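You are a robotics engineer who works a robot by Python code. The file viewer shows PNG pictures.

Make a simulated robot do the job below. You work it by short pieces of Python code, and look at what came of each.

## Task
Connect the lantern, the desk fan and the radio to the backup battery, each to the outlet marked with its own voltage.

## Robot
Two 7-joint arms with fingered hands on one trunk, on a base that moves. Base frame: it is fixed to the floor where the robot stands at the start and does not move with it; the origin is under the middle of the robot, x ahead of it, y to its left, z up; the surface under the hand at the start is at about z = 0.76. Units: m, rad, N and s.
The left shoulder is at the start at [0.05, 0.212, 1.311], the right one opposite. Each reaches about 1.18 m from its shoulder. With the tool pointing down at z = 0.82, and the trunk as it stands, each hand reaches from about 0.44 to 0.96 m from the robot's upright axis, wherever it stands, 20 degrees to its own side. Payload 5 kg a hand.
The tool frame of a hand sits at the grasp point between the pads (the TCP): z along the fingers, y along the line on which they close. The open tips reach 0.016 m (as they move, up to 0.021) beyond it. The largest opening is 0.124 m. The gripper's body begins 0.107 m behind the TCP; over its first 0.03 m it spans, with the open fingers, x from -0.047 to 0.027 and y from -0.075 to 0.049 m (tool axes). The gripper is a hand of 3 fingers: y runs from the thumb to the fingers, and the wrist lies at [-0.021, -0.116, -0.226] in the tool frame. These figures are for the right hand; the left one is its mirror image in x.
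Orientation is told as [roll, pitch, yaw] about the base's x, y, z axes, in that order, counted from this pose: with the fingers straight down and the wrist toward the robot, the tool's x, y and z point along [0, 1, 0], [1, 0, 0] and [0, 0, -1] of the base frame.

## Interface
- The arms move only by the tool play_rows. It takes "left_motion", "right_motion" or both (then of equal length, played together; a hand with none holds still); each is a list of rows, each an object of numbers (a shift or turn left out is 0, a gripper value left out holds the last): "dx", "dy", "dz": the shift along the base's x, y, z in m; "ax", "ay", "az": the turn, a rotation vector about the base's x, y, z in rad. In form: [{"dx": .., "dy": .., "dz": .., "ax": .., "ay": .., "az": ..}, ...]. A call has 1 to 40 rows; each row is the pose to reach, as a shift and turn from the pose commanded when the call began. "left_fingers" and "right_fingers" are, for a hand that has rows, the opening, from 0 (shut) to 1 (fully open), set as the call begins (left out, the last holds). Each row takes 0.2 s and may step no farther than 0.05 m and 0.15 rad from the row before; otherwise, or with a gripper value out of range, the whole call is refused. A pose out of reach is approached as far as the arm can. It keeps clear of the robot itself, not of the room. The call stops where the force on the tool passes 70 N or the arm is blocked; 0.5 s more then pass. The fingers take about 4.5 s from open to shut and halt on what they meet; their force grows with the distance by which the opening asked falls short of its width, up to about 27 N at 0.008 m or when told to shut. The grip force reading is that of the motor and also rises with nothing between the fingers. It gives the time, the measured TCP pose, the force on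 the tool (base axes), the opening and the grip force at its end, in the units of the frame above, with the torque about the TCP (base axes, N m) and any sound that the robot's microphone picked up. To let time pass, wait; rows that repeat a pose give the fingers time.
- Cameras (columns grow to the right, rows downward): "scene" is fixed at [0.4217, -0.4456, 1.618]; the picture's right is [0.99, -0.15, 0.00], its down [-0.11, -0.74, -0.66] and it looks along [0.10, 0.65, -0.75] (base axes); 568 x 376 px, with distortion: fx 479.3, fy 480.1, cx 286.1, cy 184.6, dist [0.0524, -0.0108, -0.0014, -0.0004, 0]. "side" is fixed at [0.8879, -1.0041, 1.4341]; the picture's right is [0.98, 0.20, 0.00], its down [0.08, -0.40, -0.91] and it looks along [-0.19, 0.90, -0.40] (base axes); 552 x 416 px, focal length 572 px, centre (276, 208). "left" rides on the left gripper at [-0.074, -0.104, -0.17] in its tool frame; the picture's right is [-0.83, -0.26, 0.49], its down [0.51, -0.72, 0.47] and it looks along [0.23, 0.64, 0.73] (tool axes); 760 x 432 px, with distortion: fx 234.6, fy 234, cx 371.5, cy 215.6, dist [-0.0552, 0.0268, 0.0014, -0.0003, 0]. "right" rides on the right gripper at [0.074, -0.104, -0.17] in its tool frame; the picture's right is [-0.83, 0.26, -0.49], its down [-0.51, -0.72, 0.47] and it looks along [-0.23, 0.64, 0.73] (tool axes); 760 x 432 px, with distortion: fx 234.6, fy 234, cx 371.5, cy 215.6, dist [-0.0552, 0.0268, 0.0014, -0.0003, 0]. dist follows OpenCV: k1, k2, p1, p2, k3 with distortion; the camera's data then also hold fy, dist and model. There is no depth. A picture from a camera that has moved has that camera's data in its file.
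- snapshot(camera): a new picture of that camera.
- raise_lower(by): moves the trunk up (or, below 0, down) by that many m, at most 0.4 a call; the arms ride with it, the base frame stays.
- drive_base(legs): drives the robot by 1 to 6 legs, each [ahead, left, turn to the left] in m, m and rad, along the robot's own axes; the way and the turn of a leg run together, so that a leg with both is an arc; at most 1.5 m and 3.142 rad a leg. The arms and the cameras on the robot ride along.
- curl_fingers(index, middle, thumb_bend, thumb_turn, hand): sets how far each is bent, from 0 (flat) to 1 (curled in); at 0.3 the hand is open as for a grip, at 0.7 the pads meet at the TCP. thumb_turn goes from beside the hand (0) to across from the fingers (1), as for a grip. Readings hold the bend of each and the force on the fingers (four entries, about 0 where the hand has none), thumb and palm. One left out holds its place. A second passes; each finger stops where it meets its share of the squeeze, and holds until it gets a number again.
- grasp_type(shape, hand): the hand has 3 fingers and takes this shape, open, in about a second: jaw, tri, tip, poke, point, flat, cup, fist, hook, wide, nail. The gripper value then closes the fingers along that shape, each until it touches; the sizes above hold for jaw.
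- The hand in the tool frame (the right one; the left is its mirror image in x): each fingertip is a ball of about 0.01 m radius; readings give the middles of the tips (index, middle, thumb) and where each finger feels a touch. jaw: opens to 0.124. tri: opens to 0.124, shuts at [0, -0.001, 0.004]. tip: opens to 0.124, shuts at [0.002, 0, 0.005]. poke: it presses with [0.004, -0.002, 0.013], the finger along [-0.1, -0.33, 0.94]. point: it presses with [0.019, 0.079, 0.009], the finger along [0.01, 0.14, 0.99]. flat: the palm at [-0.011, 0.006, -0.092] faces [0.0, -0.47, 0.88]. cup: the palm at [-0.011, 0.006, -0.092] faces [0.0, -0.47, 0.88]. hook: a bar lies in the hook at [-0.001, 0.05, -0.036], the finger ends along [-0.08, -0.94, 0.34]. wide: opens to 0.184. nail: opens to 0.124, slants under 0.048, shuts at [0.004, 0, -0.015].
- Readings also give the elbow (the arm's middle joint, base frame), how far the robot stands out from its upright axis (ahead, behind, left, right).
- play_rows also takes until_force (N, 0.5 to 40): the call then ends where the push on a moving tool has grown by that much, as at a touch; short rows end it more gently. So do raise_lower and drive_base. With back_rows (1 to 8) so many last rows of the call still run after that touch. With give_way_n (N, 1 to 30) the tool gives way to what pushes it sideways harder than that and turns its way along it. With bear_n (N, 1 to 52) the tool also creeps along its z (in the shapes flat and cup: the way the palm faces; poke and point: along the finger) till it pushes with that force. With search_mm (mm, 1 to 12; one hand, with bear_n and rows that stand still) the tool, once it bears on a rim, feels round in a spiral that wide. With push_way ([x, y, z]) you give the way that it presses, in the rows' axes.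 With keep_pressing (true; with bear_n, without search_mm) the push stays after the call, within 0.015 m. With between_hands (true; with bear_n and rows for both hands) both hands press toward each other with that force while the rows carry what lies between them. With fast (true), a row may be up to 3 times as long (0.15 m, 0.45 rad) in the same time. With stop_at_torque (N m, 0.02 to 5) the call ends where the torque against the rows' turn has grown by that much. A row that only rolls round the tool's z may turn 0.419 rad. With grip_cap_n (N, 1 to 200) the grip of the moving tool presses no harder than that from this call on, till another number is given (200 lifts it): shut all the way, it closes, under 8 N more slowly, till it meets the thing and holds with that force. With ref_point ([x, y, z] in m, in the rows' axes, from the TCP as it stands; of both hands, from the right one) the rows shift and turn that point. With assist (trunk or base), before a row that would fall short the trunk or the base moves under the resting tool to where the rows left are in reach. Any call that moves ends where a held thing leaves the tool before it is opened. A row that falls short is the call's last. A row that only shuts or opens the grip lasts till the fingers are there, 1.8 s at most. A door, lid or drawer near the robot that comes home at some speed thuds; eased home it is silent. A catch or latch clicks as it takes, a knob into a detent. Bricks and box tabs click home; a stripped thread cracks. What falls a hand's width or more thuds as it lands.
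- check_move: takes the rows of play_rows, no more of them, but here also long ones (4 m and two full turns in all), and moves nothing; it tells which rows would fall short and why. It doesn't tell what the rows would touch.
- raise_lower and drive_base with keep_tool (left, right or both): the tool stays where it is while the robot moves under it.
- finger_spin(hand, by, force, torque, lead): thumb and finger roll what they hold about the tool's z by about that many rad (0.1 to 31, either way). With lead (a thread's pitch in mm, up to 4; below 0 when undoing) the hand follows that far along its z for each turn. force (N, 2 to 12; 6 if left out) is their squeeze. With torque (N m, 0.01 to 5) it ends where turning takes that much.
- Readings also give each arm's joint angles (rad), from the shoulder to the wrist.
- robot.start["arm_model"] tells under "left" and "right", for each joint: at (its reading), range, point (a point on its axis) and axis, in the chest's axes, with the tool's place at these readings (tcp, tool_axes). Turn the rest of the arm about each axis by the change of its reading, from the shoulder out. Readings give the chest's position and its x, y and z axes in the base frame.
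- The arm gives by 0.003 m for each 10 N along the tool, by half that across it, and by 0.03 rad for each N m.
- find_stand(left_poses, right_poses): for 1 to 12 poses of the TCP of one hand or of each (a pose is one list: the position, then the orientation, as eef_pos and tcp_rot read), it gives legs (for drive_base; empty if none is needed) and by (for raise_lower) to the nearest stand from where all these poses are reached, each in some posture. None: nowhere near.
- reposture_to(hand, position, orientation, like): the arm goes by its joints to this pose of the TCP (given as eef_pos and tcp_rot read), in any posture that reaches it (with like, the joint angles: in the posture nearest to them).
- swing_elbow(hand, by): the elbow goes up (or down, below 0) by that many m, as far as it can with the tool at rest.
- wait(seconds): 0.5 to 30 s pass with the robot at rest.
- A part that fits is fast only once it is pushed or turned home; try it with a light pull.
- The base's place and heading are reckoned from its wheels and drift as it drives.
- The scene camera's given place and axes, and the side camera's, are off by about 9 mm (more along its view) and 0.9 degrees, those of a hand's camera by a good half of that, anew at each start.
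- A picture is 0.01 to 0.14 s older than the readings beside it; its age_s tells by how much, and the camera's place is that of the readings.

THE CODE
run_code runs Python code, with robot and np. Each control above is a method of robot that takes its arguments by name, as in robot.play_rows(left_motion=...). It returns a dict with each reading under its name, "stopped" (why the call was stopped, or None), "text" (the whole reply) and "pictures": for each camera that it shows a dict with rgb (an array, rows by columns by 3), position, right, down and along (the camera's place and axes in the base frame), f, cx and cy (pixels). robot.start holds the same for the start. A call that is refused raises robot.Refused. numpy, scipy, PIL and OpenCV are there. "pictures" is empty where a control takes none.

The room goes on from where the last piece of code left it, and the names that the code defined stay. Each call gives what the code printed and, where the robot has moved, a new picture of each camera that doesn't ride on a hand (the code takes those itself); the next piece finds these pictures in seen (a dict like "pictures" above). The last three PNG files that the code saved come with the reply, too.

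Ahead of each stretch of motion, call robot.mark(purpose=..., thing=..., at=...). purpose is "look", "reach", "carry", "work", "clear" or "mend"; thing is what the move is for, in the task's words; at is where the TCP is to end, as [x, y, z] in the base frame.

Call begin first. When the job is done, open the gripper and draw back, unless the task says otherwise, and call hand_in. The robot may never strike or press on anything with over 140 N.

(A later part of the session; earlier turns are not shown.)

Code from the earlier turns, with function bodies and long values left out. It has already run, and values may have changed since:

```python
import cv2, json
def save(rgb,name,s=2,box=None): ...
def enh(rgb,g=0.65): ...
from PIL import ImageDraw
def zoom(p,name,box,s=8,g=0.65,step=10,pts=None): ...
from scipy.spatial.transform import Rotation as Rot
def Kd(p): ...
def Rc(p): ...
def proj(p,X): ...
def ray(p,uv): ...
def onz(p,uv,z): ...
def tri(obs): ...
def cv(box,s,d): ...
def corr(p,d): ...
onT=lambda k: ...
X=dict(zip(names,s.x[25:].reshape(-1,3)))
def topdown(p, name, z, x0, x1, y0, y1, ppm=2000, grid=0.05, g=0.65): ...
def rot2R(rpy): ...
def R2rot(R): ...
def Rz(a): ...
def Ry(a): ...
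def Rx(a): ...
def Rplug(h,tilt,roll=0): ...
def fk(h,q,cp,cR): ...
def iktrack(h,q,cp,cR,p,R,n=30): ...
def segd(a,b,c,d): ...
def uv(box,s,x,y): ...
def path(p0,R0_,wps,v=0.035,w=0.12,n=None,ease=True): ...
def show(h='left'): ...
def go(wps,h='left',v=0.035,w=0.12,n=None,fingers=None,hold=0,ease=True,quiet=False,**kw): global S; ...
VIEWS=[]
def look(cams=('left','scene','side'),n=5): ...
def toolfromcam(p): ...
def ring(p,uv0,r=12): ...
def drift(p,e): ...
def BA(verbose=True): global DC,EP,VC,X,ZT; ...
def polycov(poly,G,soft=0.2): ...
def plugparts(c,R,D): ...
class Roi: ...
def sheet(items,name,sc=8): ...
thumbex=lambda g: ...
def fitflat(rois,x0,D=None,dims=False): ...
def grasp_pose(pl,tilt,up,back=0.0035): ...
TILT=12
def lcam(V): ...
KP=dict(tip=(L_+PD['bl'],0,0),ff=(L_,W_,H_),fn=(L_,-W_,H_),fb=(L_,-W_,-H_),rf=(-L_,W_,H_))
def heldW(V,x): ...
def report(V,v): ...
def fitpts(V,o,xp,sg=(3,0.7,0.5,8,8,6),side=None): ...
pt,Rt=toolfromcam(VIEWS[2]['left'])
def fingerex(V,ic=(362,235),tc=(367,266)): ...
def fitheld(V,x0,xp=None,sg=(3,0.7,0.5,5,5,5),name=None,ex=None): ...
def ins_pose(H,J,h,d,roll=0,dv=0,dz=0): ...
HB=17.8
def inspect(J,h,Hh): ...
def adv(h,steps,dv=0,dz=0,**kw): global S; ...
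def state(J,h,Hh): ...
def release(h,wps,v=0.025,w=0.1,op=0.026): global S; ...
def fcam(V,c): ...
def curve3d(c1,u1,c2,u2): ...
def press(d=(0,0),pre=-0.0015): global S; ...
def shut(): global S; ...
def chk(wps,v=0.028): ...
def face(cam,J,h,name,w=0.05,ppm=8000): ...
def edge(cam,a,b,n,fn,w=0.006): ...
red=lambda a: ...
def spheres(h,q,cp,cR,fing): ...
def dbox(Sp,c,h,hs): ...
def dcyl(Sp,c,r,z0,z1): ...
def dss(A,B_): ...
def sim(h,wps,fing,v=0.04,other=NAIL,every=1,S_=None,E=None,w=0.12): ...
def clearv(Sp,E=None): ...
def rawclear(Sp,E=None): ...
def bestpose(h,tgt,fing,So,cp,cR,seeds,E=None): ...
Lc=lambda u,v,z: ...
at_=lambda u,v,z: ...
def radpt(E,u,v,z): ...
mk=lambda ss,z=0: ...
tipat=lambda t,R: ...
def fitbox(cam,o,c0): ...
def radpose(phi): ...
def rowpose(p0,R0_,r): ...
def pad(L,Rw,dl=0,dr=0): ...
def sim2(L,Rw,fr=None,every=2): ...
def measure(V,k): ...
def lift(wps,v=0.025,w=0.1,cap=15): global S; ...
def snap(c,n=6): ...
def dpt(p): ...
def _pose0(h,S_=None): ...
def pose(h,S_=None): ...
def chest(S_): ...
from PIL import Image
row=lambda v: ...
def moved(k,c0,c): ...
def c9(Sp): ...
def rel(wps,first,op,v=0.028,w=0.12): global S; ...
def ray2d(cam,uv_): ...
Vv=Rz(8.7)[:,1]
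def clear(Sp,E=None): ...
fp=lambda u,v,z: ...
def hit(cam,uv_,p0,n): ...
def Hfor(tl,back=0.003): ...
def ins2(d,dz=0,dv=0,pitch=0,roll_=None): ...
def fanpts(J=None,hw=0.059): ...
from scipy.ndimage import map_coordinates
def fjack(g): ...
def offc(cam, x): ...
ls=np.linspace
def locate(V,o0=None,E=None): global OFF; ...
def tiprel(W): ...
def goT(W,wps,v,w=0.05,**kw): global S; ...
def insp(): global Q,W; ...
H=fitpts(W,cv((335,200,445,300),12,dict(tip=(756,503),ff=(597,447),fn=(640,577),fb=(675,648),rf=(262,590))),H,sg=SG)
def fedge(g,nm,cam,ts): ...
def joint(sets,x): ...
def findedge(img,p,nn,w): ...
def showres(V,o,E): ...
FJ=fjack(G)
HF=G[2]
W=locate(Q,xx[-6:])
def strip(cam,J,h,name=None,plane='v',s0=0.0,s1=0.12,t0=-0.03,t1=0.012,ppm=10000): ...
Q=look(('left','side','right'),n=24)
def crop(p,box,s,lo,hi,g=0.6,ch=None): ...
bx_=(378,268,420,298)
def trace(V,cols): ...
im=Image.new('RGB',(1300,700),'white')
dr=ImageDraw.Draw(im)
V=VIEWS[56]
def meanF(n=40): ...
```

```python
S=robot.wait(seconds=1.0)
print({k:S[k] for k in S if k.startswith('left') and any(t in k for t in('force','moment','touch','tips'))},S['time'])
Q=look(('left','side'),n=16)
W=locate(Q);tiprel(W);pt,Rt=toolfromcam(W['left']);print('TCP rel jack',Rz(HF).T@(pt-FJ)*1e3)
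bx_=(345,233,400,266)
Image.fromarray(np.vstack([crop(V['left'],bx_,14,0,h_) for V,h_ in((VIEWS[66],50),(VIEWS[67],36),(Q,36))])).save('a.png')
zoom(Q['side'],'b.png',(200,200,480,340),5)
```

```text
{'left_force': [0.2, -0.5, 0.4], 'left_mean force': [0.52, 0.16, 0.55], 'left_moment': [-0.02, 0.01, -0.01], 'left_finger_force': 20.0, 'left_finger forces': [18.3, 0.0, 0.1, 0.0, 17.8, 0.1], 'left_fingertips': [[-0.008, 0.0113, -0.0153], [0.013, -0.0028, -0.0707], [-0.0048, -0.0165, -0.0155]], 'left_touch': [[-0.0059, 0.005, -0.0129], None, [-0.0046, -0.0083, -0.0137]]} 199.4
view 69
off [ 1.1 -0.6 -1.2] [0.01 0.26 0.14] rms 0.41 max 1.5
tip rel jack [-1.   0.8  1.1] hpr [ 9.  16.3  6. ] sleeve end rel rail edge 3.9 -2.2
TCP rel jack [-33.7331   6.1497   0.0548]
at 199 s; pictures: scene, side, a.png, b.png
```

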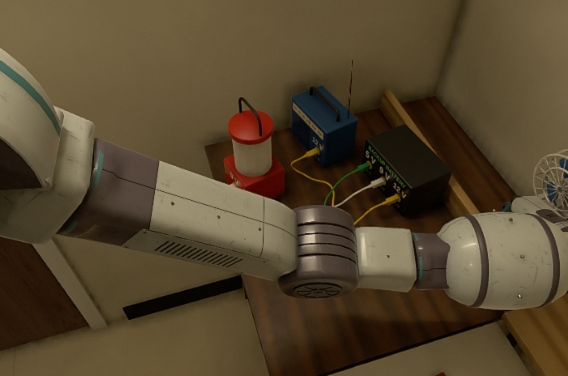

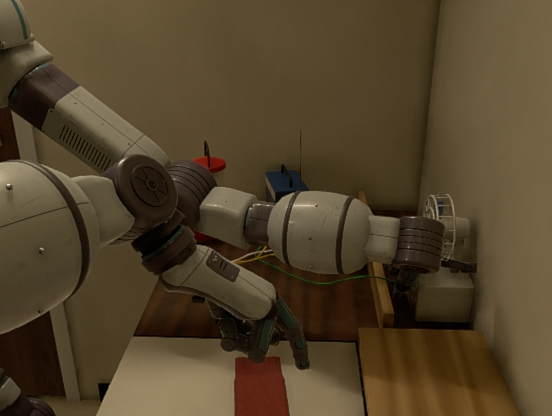

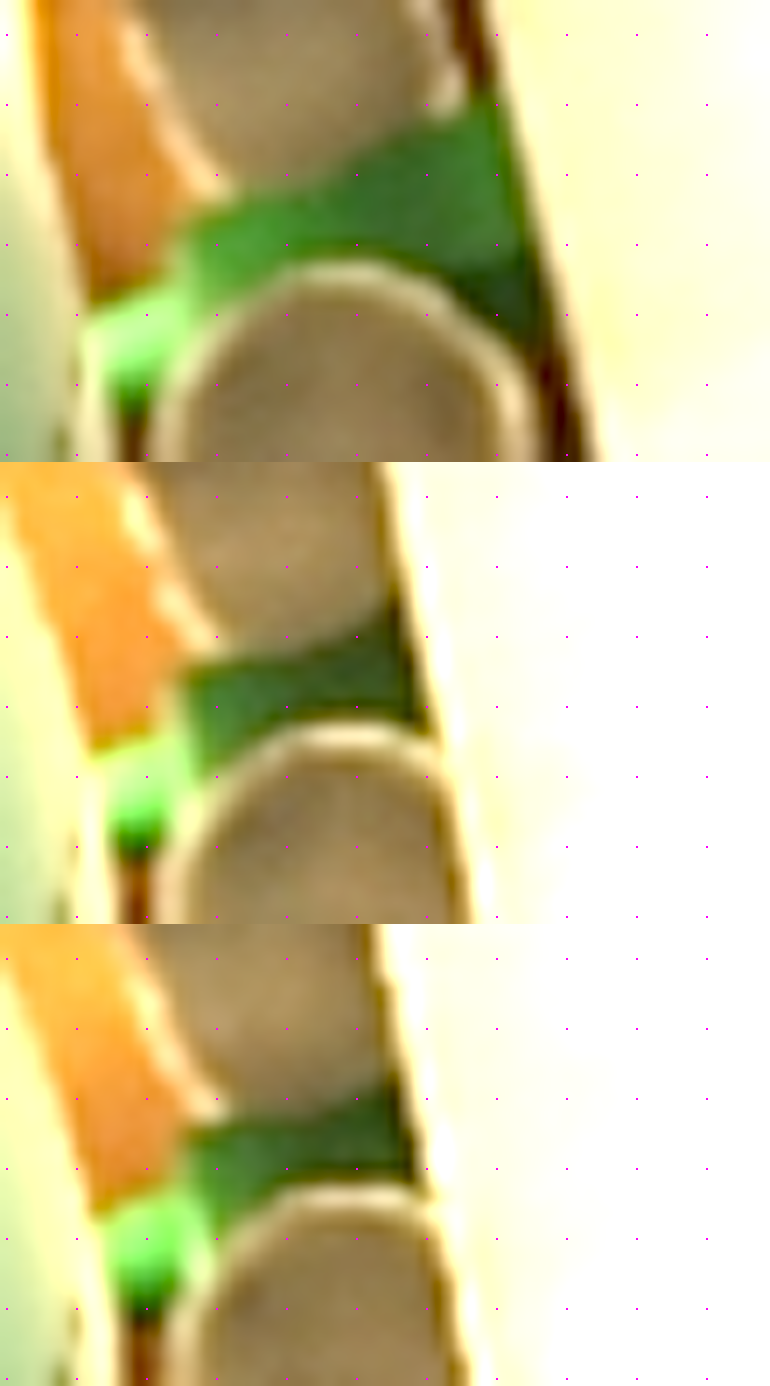

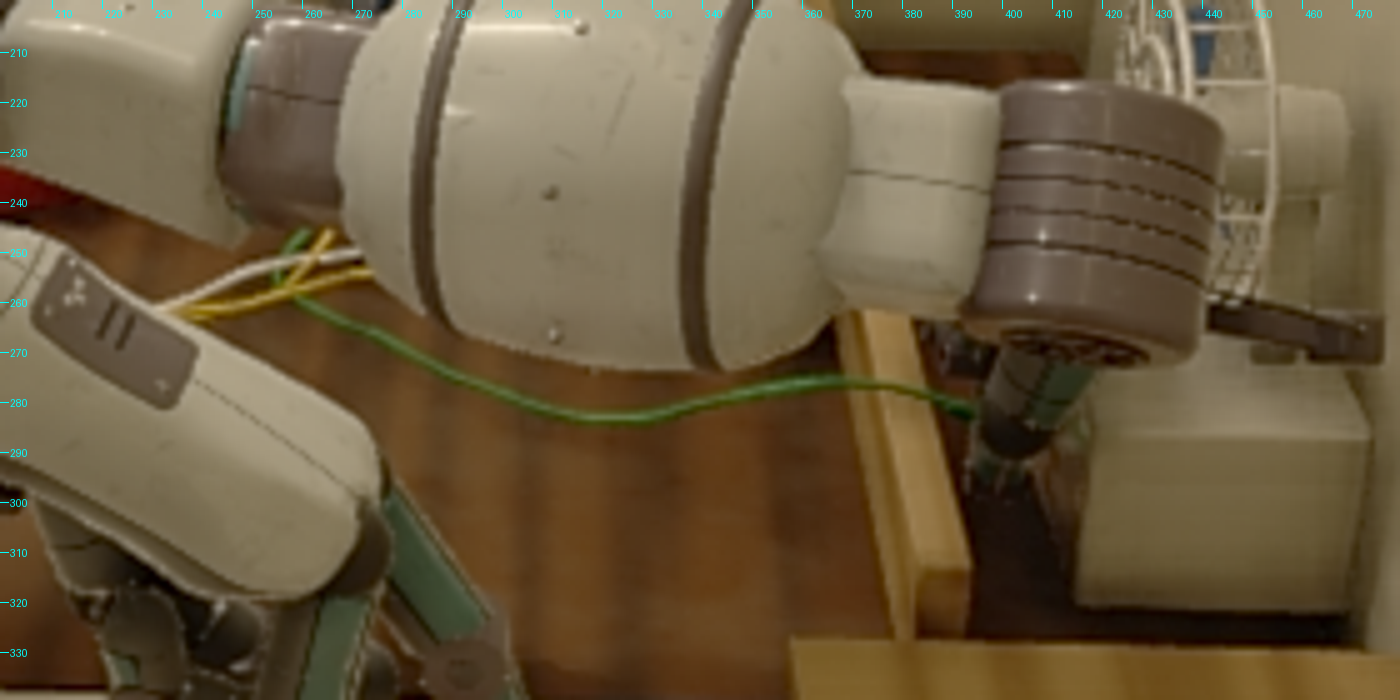

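```python
def cl(cam,J,h,smax=0.1,t0=-0.012,t1=0.02):
    img=np.asarray(cam['rgb'],float).mean(2);out=[];tc=0
    for s in np.arange(0.004,smax,0.001):
        hw=0.0105 if s<0.031 else (0.0062 if s<0.04 else 0.0048)
        t=tc+np.arange(-hw,hw,0.0001);P=J-s*Rz(h)[:,0]+np.outer(t,Rz(h)[:,1]);pr_=map_coordinates(img,proj(cam,P).T[::-1],order=3)
        d=np.gradient(pr_);e=[]
        for sg,sl in((1,slice(0,len(t)//2)),(-1,slice(len(t)//2,None))):
            w=np.clip(sg*d[sl]-0.4*(sg*d[sl]).max(),0,None)+1e-9;e.append(np.sum(w*t[sl])/w.sum())
        tc=np.mean(e);out.append([s*1e3,e[0]*1e3,tc*1e3,e[1]*1e3])
    return np.array(out)
im=Image.new('RGB',(1300,900),'white');dr=ImageDraw.Draw(im)
for s0 in range(0,100,5): dr.line([(s0*13,0),(s0*13,900)],fill=(220,220,220));dr.text((s0*13+2,2),str(s0),fill='black')
for z0 in range(-8,10,1): dr.line([(0,500-z0*50),(1300,500-z0*50)],fill=(220,220,220));dr.text((2,490-z0*50),str(z0),fill='black')
for i,col in((42,'blue'),(43,'red'),(44,'orange'),(47,'green')):
    for r_ in cl(lcam(VIEWS[i]),X['J9'],HB):
        for k,z0 in enumerate(r_[1:]):
            a=3 if k==1 else 1;dr.ellipse([(r_[0]*13-a,500-z0*50-a),(r_[0]*13+a,500-z0*50+a)],fill=col)
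im.save('a.png')
Q2=look(('scene',),n=12)
zoom(Q2['scene'],'b.png',(280,135,410,245),10)
zoom(VIEWS[48]['scene'],'c.png',(190,165,270,245),12)
```

```text
view 70
at 199 s; pictures: a.png, b.png, c.png
```

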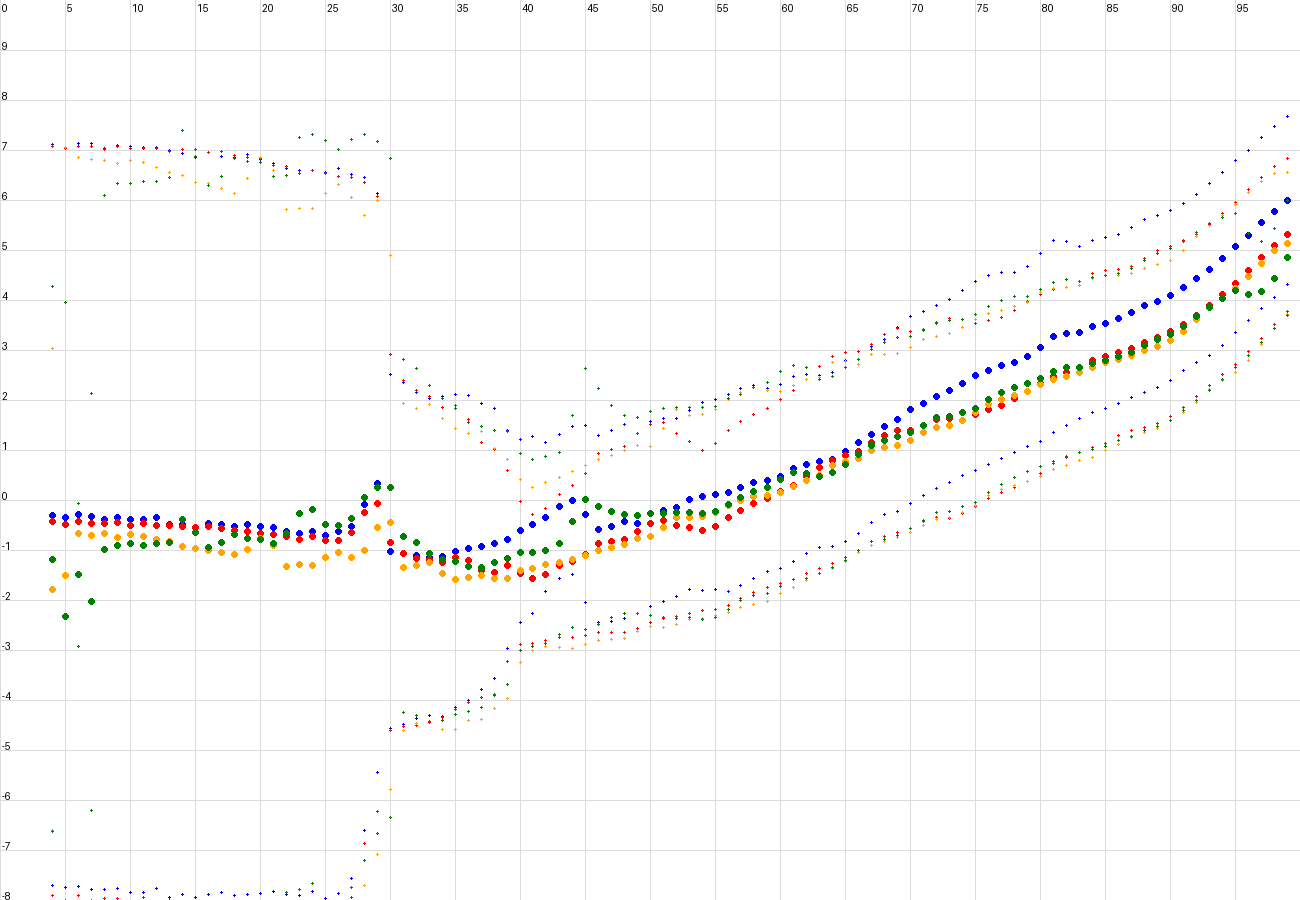

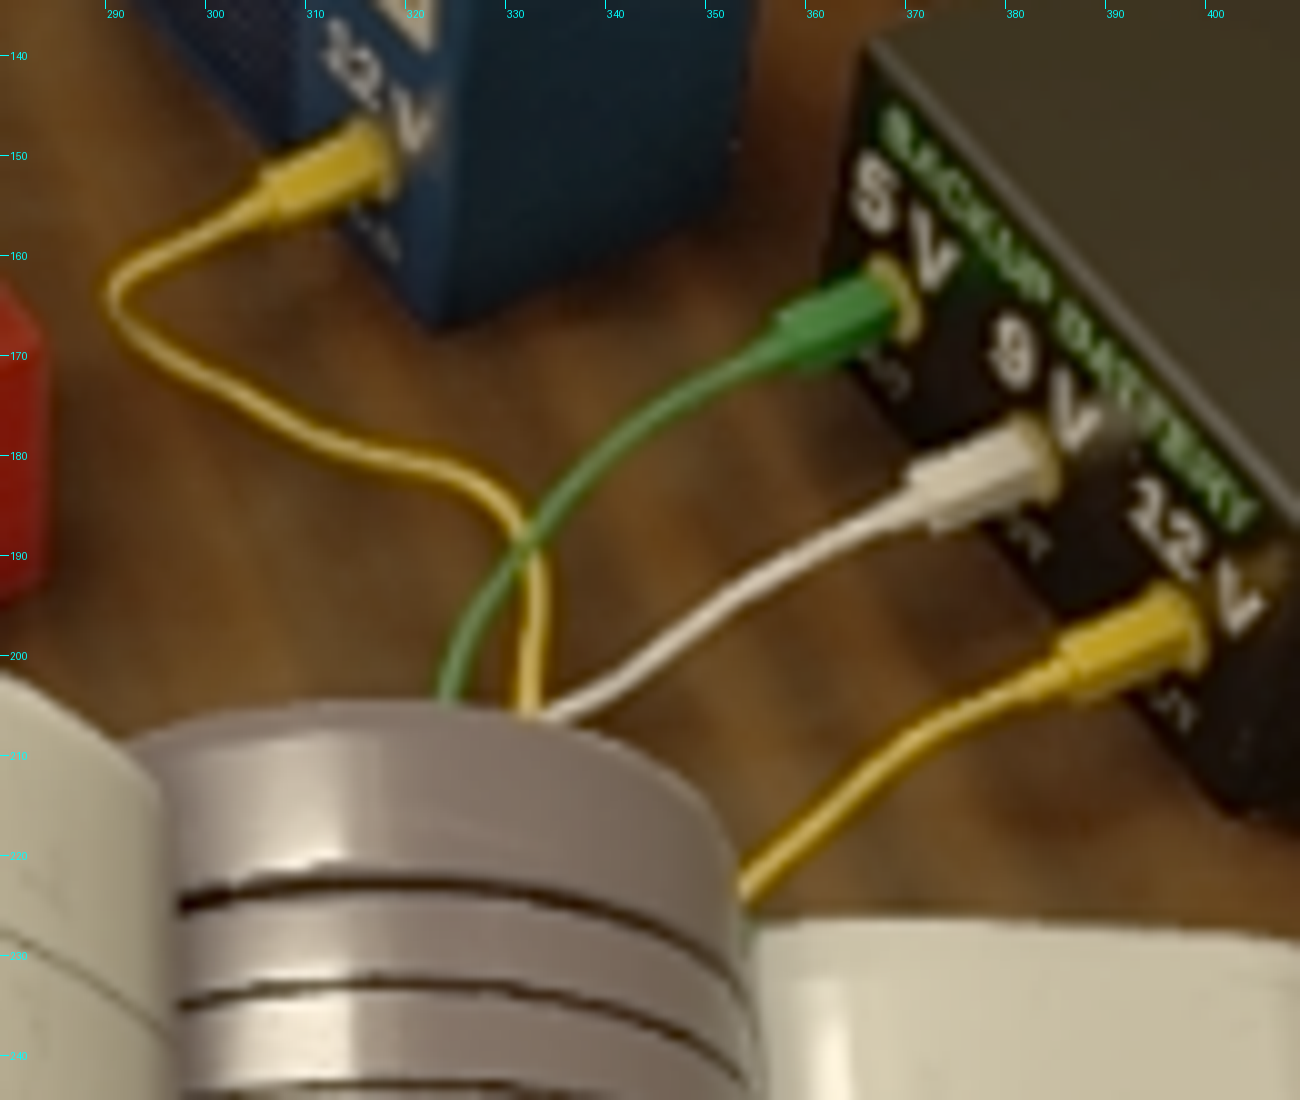

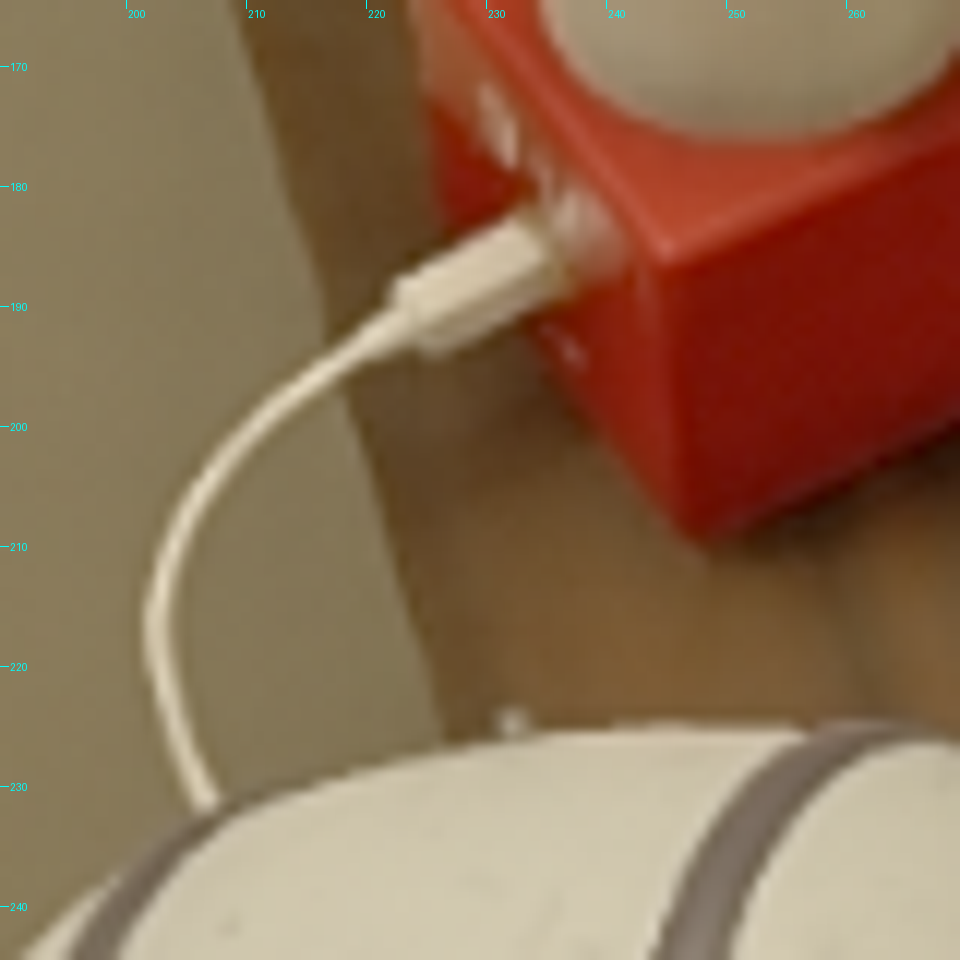

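```python
Hold=H.copy();Rn=Rplug(0,TILT).T
def turnH(H0,dp,dy=0,piv=np.array([-0.0048,-0.0025,-0.0125])):
    Rh=Rn@Rz(H0[3])@Ry(H0[4])@Rx(H0[5]);T=Rn@Ry(dp)@Rz(dy)@Rn.T
    return np.r_[(piv+T@(H0[:3]/1e3-piv))*1e3,Rot.from_matrix(Rn.T@T@Rh).as_euler('ZYX',degrees=True)]
PT=dict(rf=KP['rf'],mid=np.array([0.003,0.00635,0.0045]),sl=np.array([-0.0195,0,0]),tip=KP['tip'])
def px(Hh,V): 
    c,R=heldW(V,Hh);return proj(lcam(V),[c+R@v for v in PT.values()])
print(np.round(px(Hold,W),1).tolist())
for dp,dy in((8,0),(11,0),(14,0),(11,-3),(11,3)):
    H=turnH(Hold,dp,dy);print(dp,dy,np.round(px(H,W)-px(Hold,W),1).tolist());tiprel(W)
H=turnH(Hold,11,-1.5);c,R=heldW(W,H)
def cropp(p,box,s,lo,hi,pts):
    im=Image.fromarray(crop(p,box,s,lo,hi));d=ImageDraw.Draw(im)
    for a in pts:
        x_,y_=(a[0]-box[0]+.5)*s,(a[1]-box[1]+.5)*s;d.ellipse([(x_-2,y_-2),(x_+2,y_+2)],fill=(0,255,255))
    return np.array(im)
def outl(V,Hh):
    c,R=heldW(V,Hh);return proj(lcam(V),[c+R@[a,0.006,0.0042] for a in ls(-0.0135,0.0135,10)]+[c+R@[-0.0135,a,0.0042] for a in ls(-0.006,0.006,4)]+[c+R@[a,0,0] for a in ls(-0.016,-0.024,4)])
Image.fromarray(np.vstack([cropp(VIEWS[65]['left'],bx_,14,0,110,outl(VIEWS[65],Hold)),cropp(VIEWS[66]['left'],bx_,14,0,50,outl(VIEWS[66],Hold)),cropp(Q['left'],bx_,14,0,36,outl(Q,H))])).save('a.png')
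Image.fromarray(cropp(Q['side'],(378,268,420,298),26,0,90,proj(fcam(Q,'side'),[c+R@[a,0,0] for a in(0.02325,0.019,0.01375,-0.01375,-0.02,-0.026,-0.03)]+[FJ]))).save('b.png')
```

```text
[[356.0, 248.6], [373.1, 241.5], [353.2, 259.2], [397.8, 241.0]]
8 0 [[-0.2, -0.7], [0.6, 0.5], [-1.1, -0.9], [0.6, 2.3]]
tip rel jack [-2.6  1.8 -2.4] hpr [11.3 24.   6.5] sleeve end rel rail edge 4.7 0.6
11 0 [[-0.3, -1.0], [0.8, 0.8], [-1.4, -1.2], [0.7, 3.2]]
tip rel jack [-3.3  2.2 -3.6] hpr [12.2 26.9  6.8] sleeve end rel rail edge 5.1 1.6
14 0 [[-0.3, -1.3], [0.9, 1.0], [-1.7, -1.6], [0.7, 4.1]]
tip rel jack [-4.1  2.6 -4.8] hpr [13.1 29.8  7.1] sleeve end rel rail edge 5.5 2.6
11 -3 [[0.1, -1.5], [1.3, 1.1], [-1.5, -2.0], [1.2, 4.6]]
tip rel jack [-3.4  0.8 -4. ] hpr [ 8.9 27.7  5.1] sleeve end rel rail edge 5.2 1.9
11 3 [[-0.5, -0.4], [0.3, 0.5], [-1.2, -0.5], [0.2, 1.8]]
tip rel jack [-3.2  3.6 -3.3] hpr [15.4 26.1  8.3] sleeve end rel rail edge 5.1 1.3
at 199 s; pictures: a.png, b.png
```

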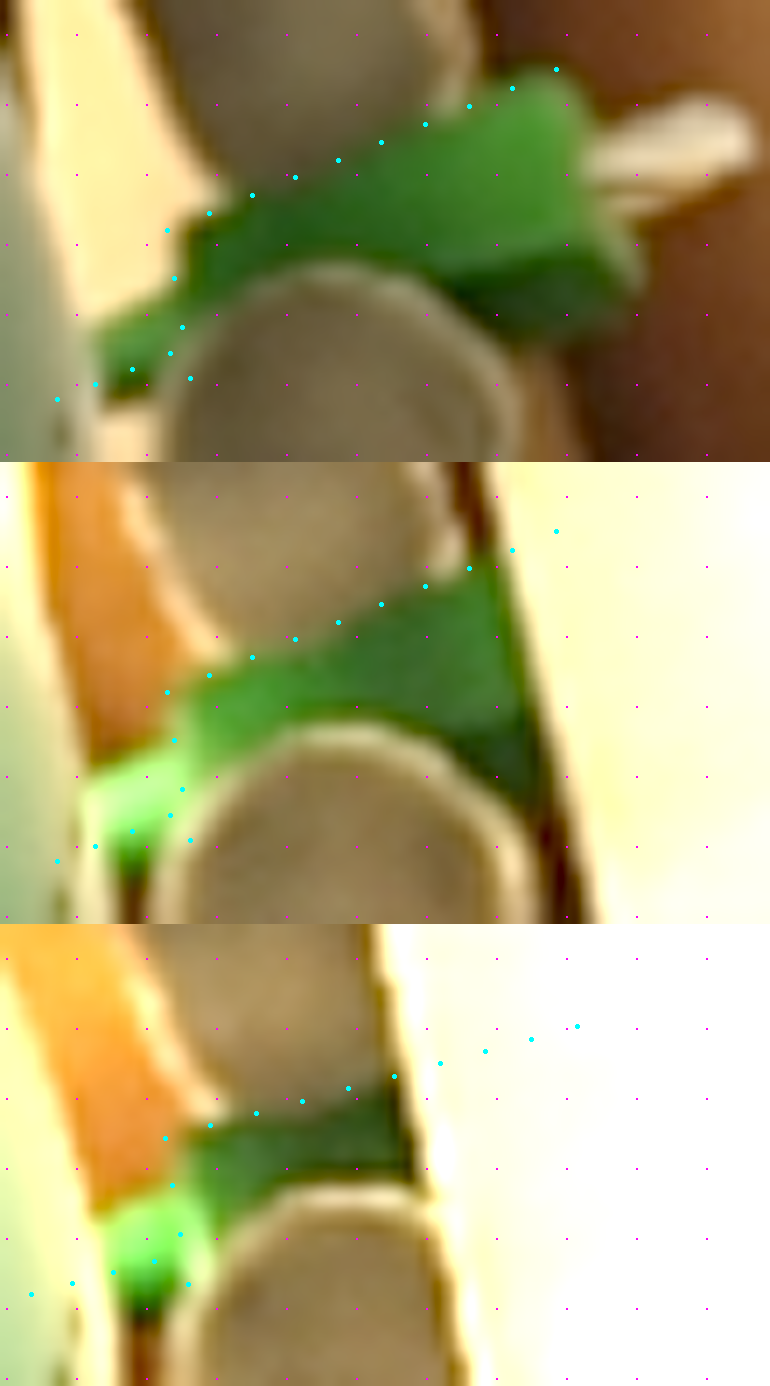

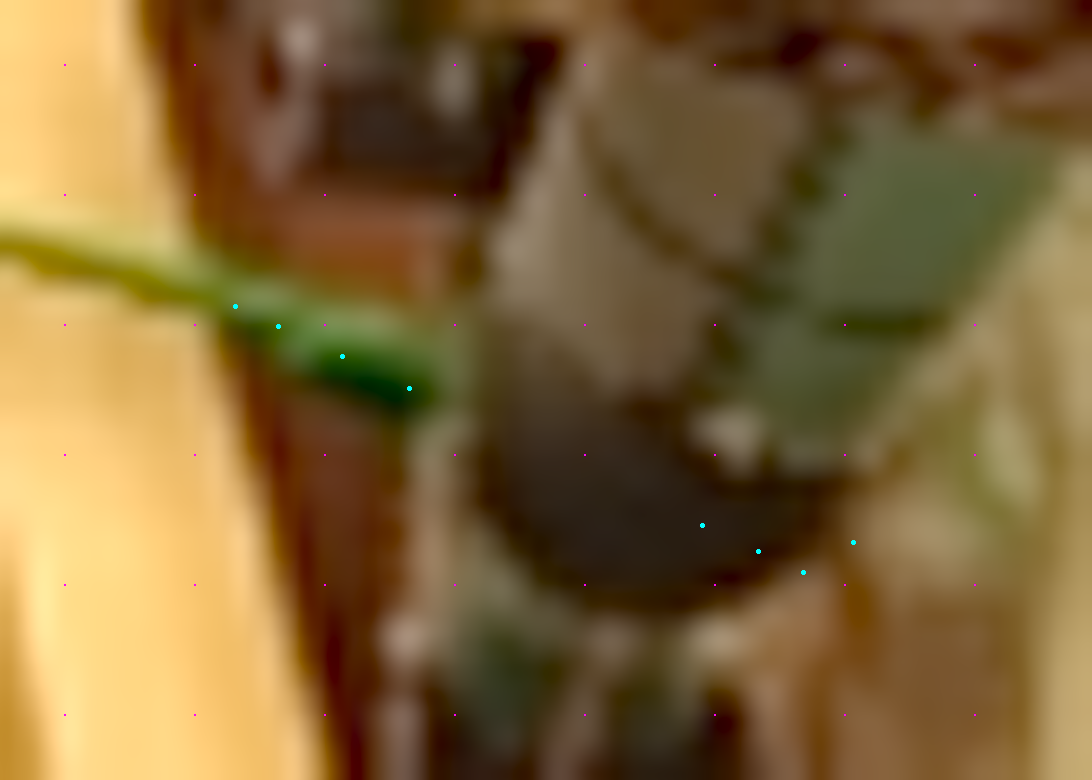

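```python
tiprel(W)
tg=ins2(-0.0028,-0.0004,pitch=19.5)
robot.mark(purpose='work',thing='green plug into the desk fan',at=list(map(float,tg[0])))
goT(W,[ins2(0.002,0.0005,pitch=23),tg],0.0013,w=0.025,until_force=3)
insp()
```

```text
tip rel jack [-3.3  1.5 -3.8] hpr [10.6 27.3  6. ] sleeve end rel rail edge 5.1 1.7
t 201.7 stopped in row 9 (left hand): the force on the tool changed by as much as was asked; the commanded pose now lies on the row's line, as far along as the tool got F [-2.8 -0.2 -2. ] M [0.02, 0.04, 0.02] [16.2, 0.0, 0.2, 0.0, 16.7, 0.0] None [ 1.11  0.04 -0.27  0.93 -0.68 -1.86  1.68]
view 71
off [ 2.2 -1.2 -3. ] [0.07 0.04 0.09] rms 0.34 max 1.2
tip rel jack [0.9 0.4 1.2] hpr [ 8.7 20.5  4.7] sleeve end rel rail edge 6.9 1.3
at 202 s; pictures: scene, side, a.png, b.png
```

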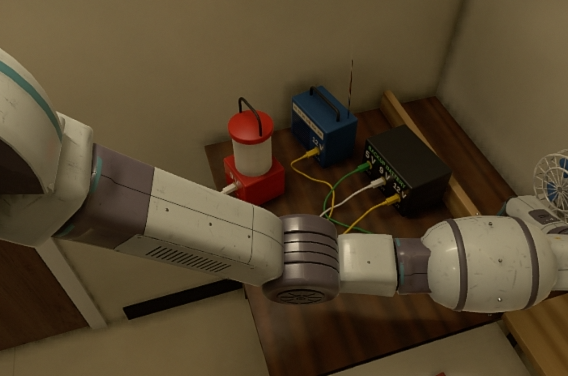

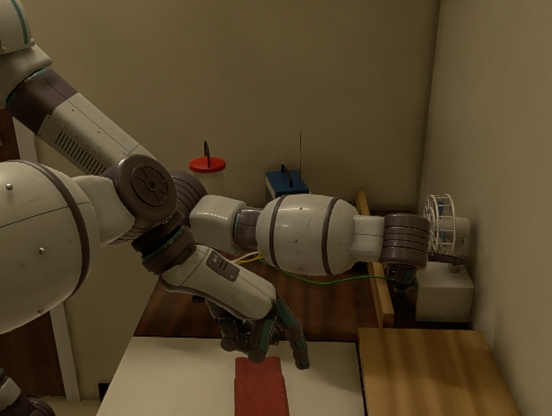

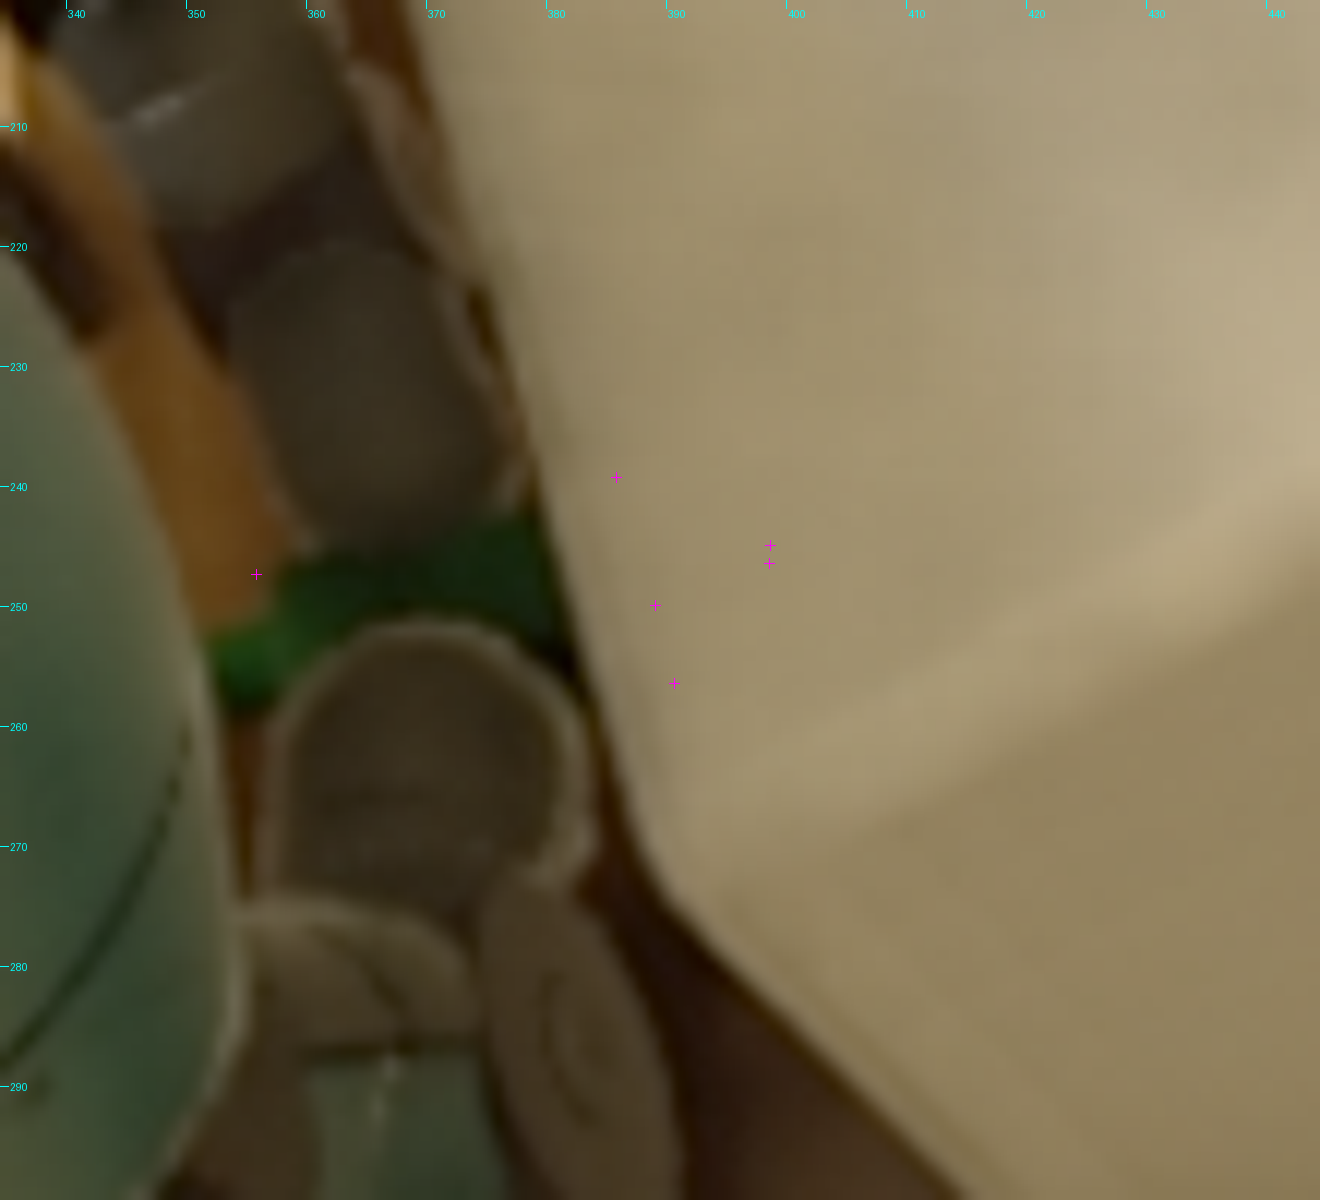

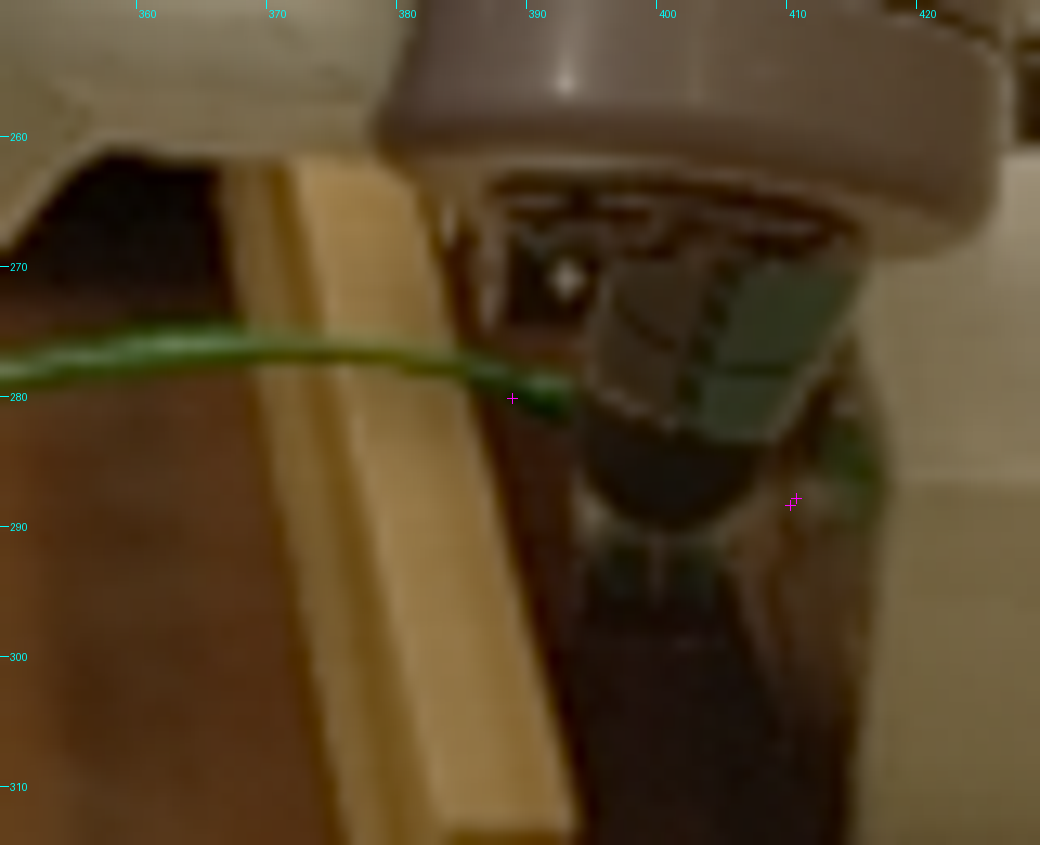

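```python
Q=look(('left','side'),n=16);W=locate(Q)
H=turnH(Hold,14.5,-1.5)+[-0.5,0.2,0,0,0,0];tiprel(W)
def chk():
    c,R=heldW(W,H)
    Image.fromarray(np.vstack([cropp(VIEWS[66]['left'],bx_,18,0,50,outl(VIEWS[66],Hold)),cropp(Q['left'],bx_,18,0,45,outl(Q,H))])).save('a.png')
    Image.fromarray(cropp(Q['side'],(372,266,420,300),24,0,70,proj(fcam(Q,'side'),[c+R@[a,0,0] for a in(0.02325,0.019,0.01375,-0.01375,-0.02,-0.026,-0.03)]+[FJ]))).save('b.png')
chk()
```

```text
view 72
off [ 2.2 -1.1 -3. ] [0.02 0.02 0.08] rms 0.49 max 2.7
tip rel jack [ 0.6  1.  -0.3] hpr [ 9.6 23.8  4.8] sleeve end rel rail edge 7.7 2.5
at 202 s; pictures: a.png, b.png
```

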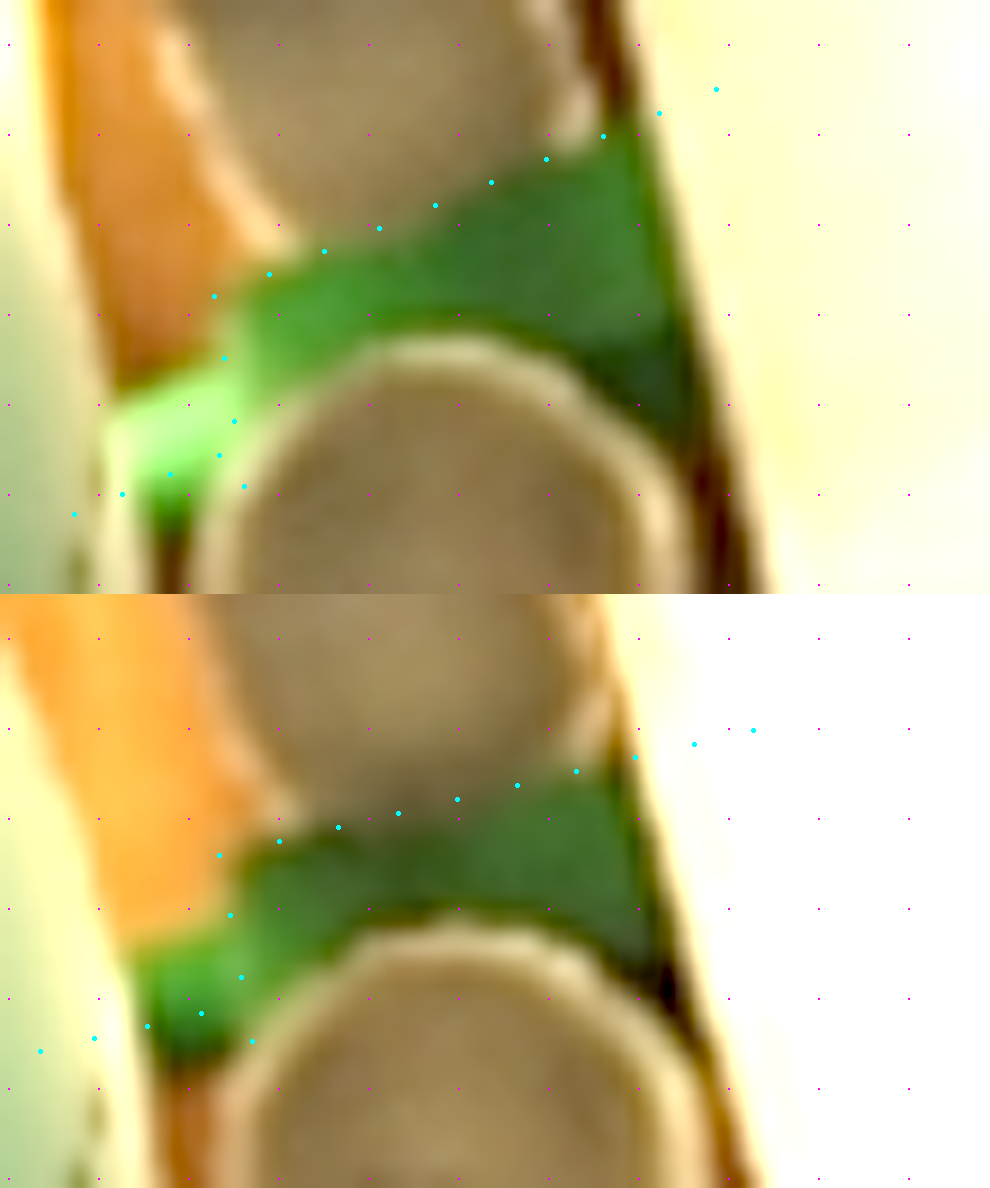

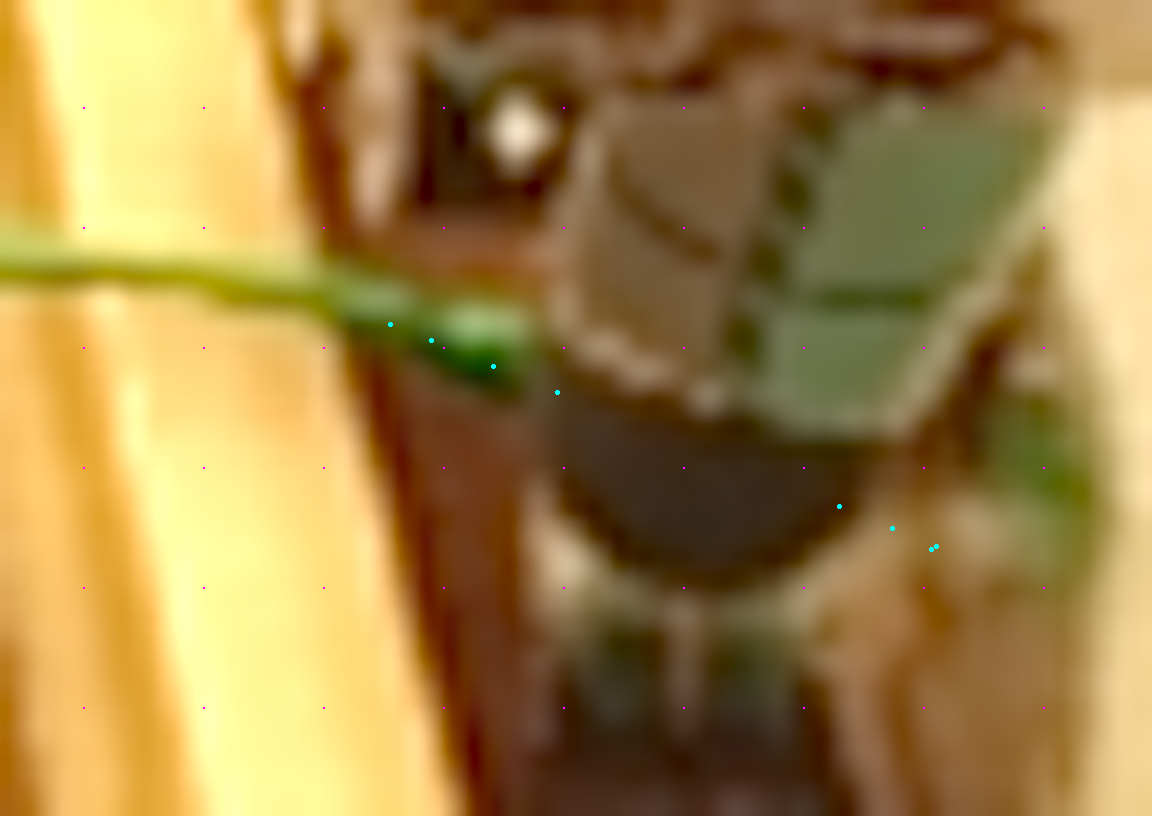

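```python
tg=ins2(-0.0032,-0.0013,pitch=16.5)
robot.mark(purpose='work',thing='green plug into the desk fan',at=list(map(float,tg[0])))
goT(W,[ins2(-0.0014,-0.0012,0.0002,pitch=22),tg],0.001,w=0.022,until_force=5)
Q=look(('left','side'),n=16);W=locate(Q);tiprel(W);chk();print(S['left_fingertips'],S['left_touch'])
```

```text
t 203.9 stopped in row 8 (left hand): the force on the tool changed by as much as was asked; the commanded pose now lies on the row's line, as far along as the tool got F [-2.   1.2 -0.8] M [-0.04, 0.03, 0.02] [18.1, 0.1, 0.0, 0.0, 17.4, 0.1] None [ 1.05  0.04 -0.28  1.01 -0.7  -1.82  1.74]
view 73
off [ 2.1 -0.8 -1.1] [ 0.34 -0.07 -0.02] rms 0.33 max 1.3
tip rel jack [1.5 0.5 0.2] hpr [ 9.2 17.7  5.3] sleeve end rel rail edge 6.8 -1.9
[[-0.01, 0.0107, -0.0157], [0.013, -0.0028, -0.0707], [-0.0046, -0.0154, -0.0171]] [[-0.0084, 0.0052, -0.013], None, [-0.0065, -0.0077, -0.0144]]
at 204 s; pictures: scene, side, a.png, b.png
```

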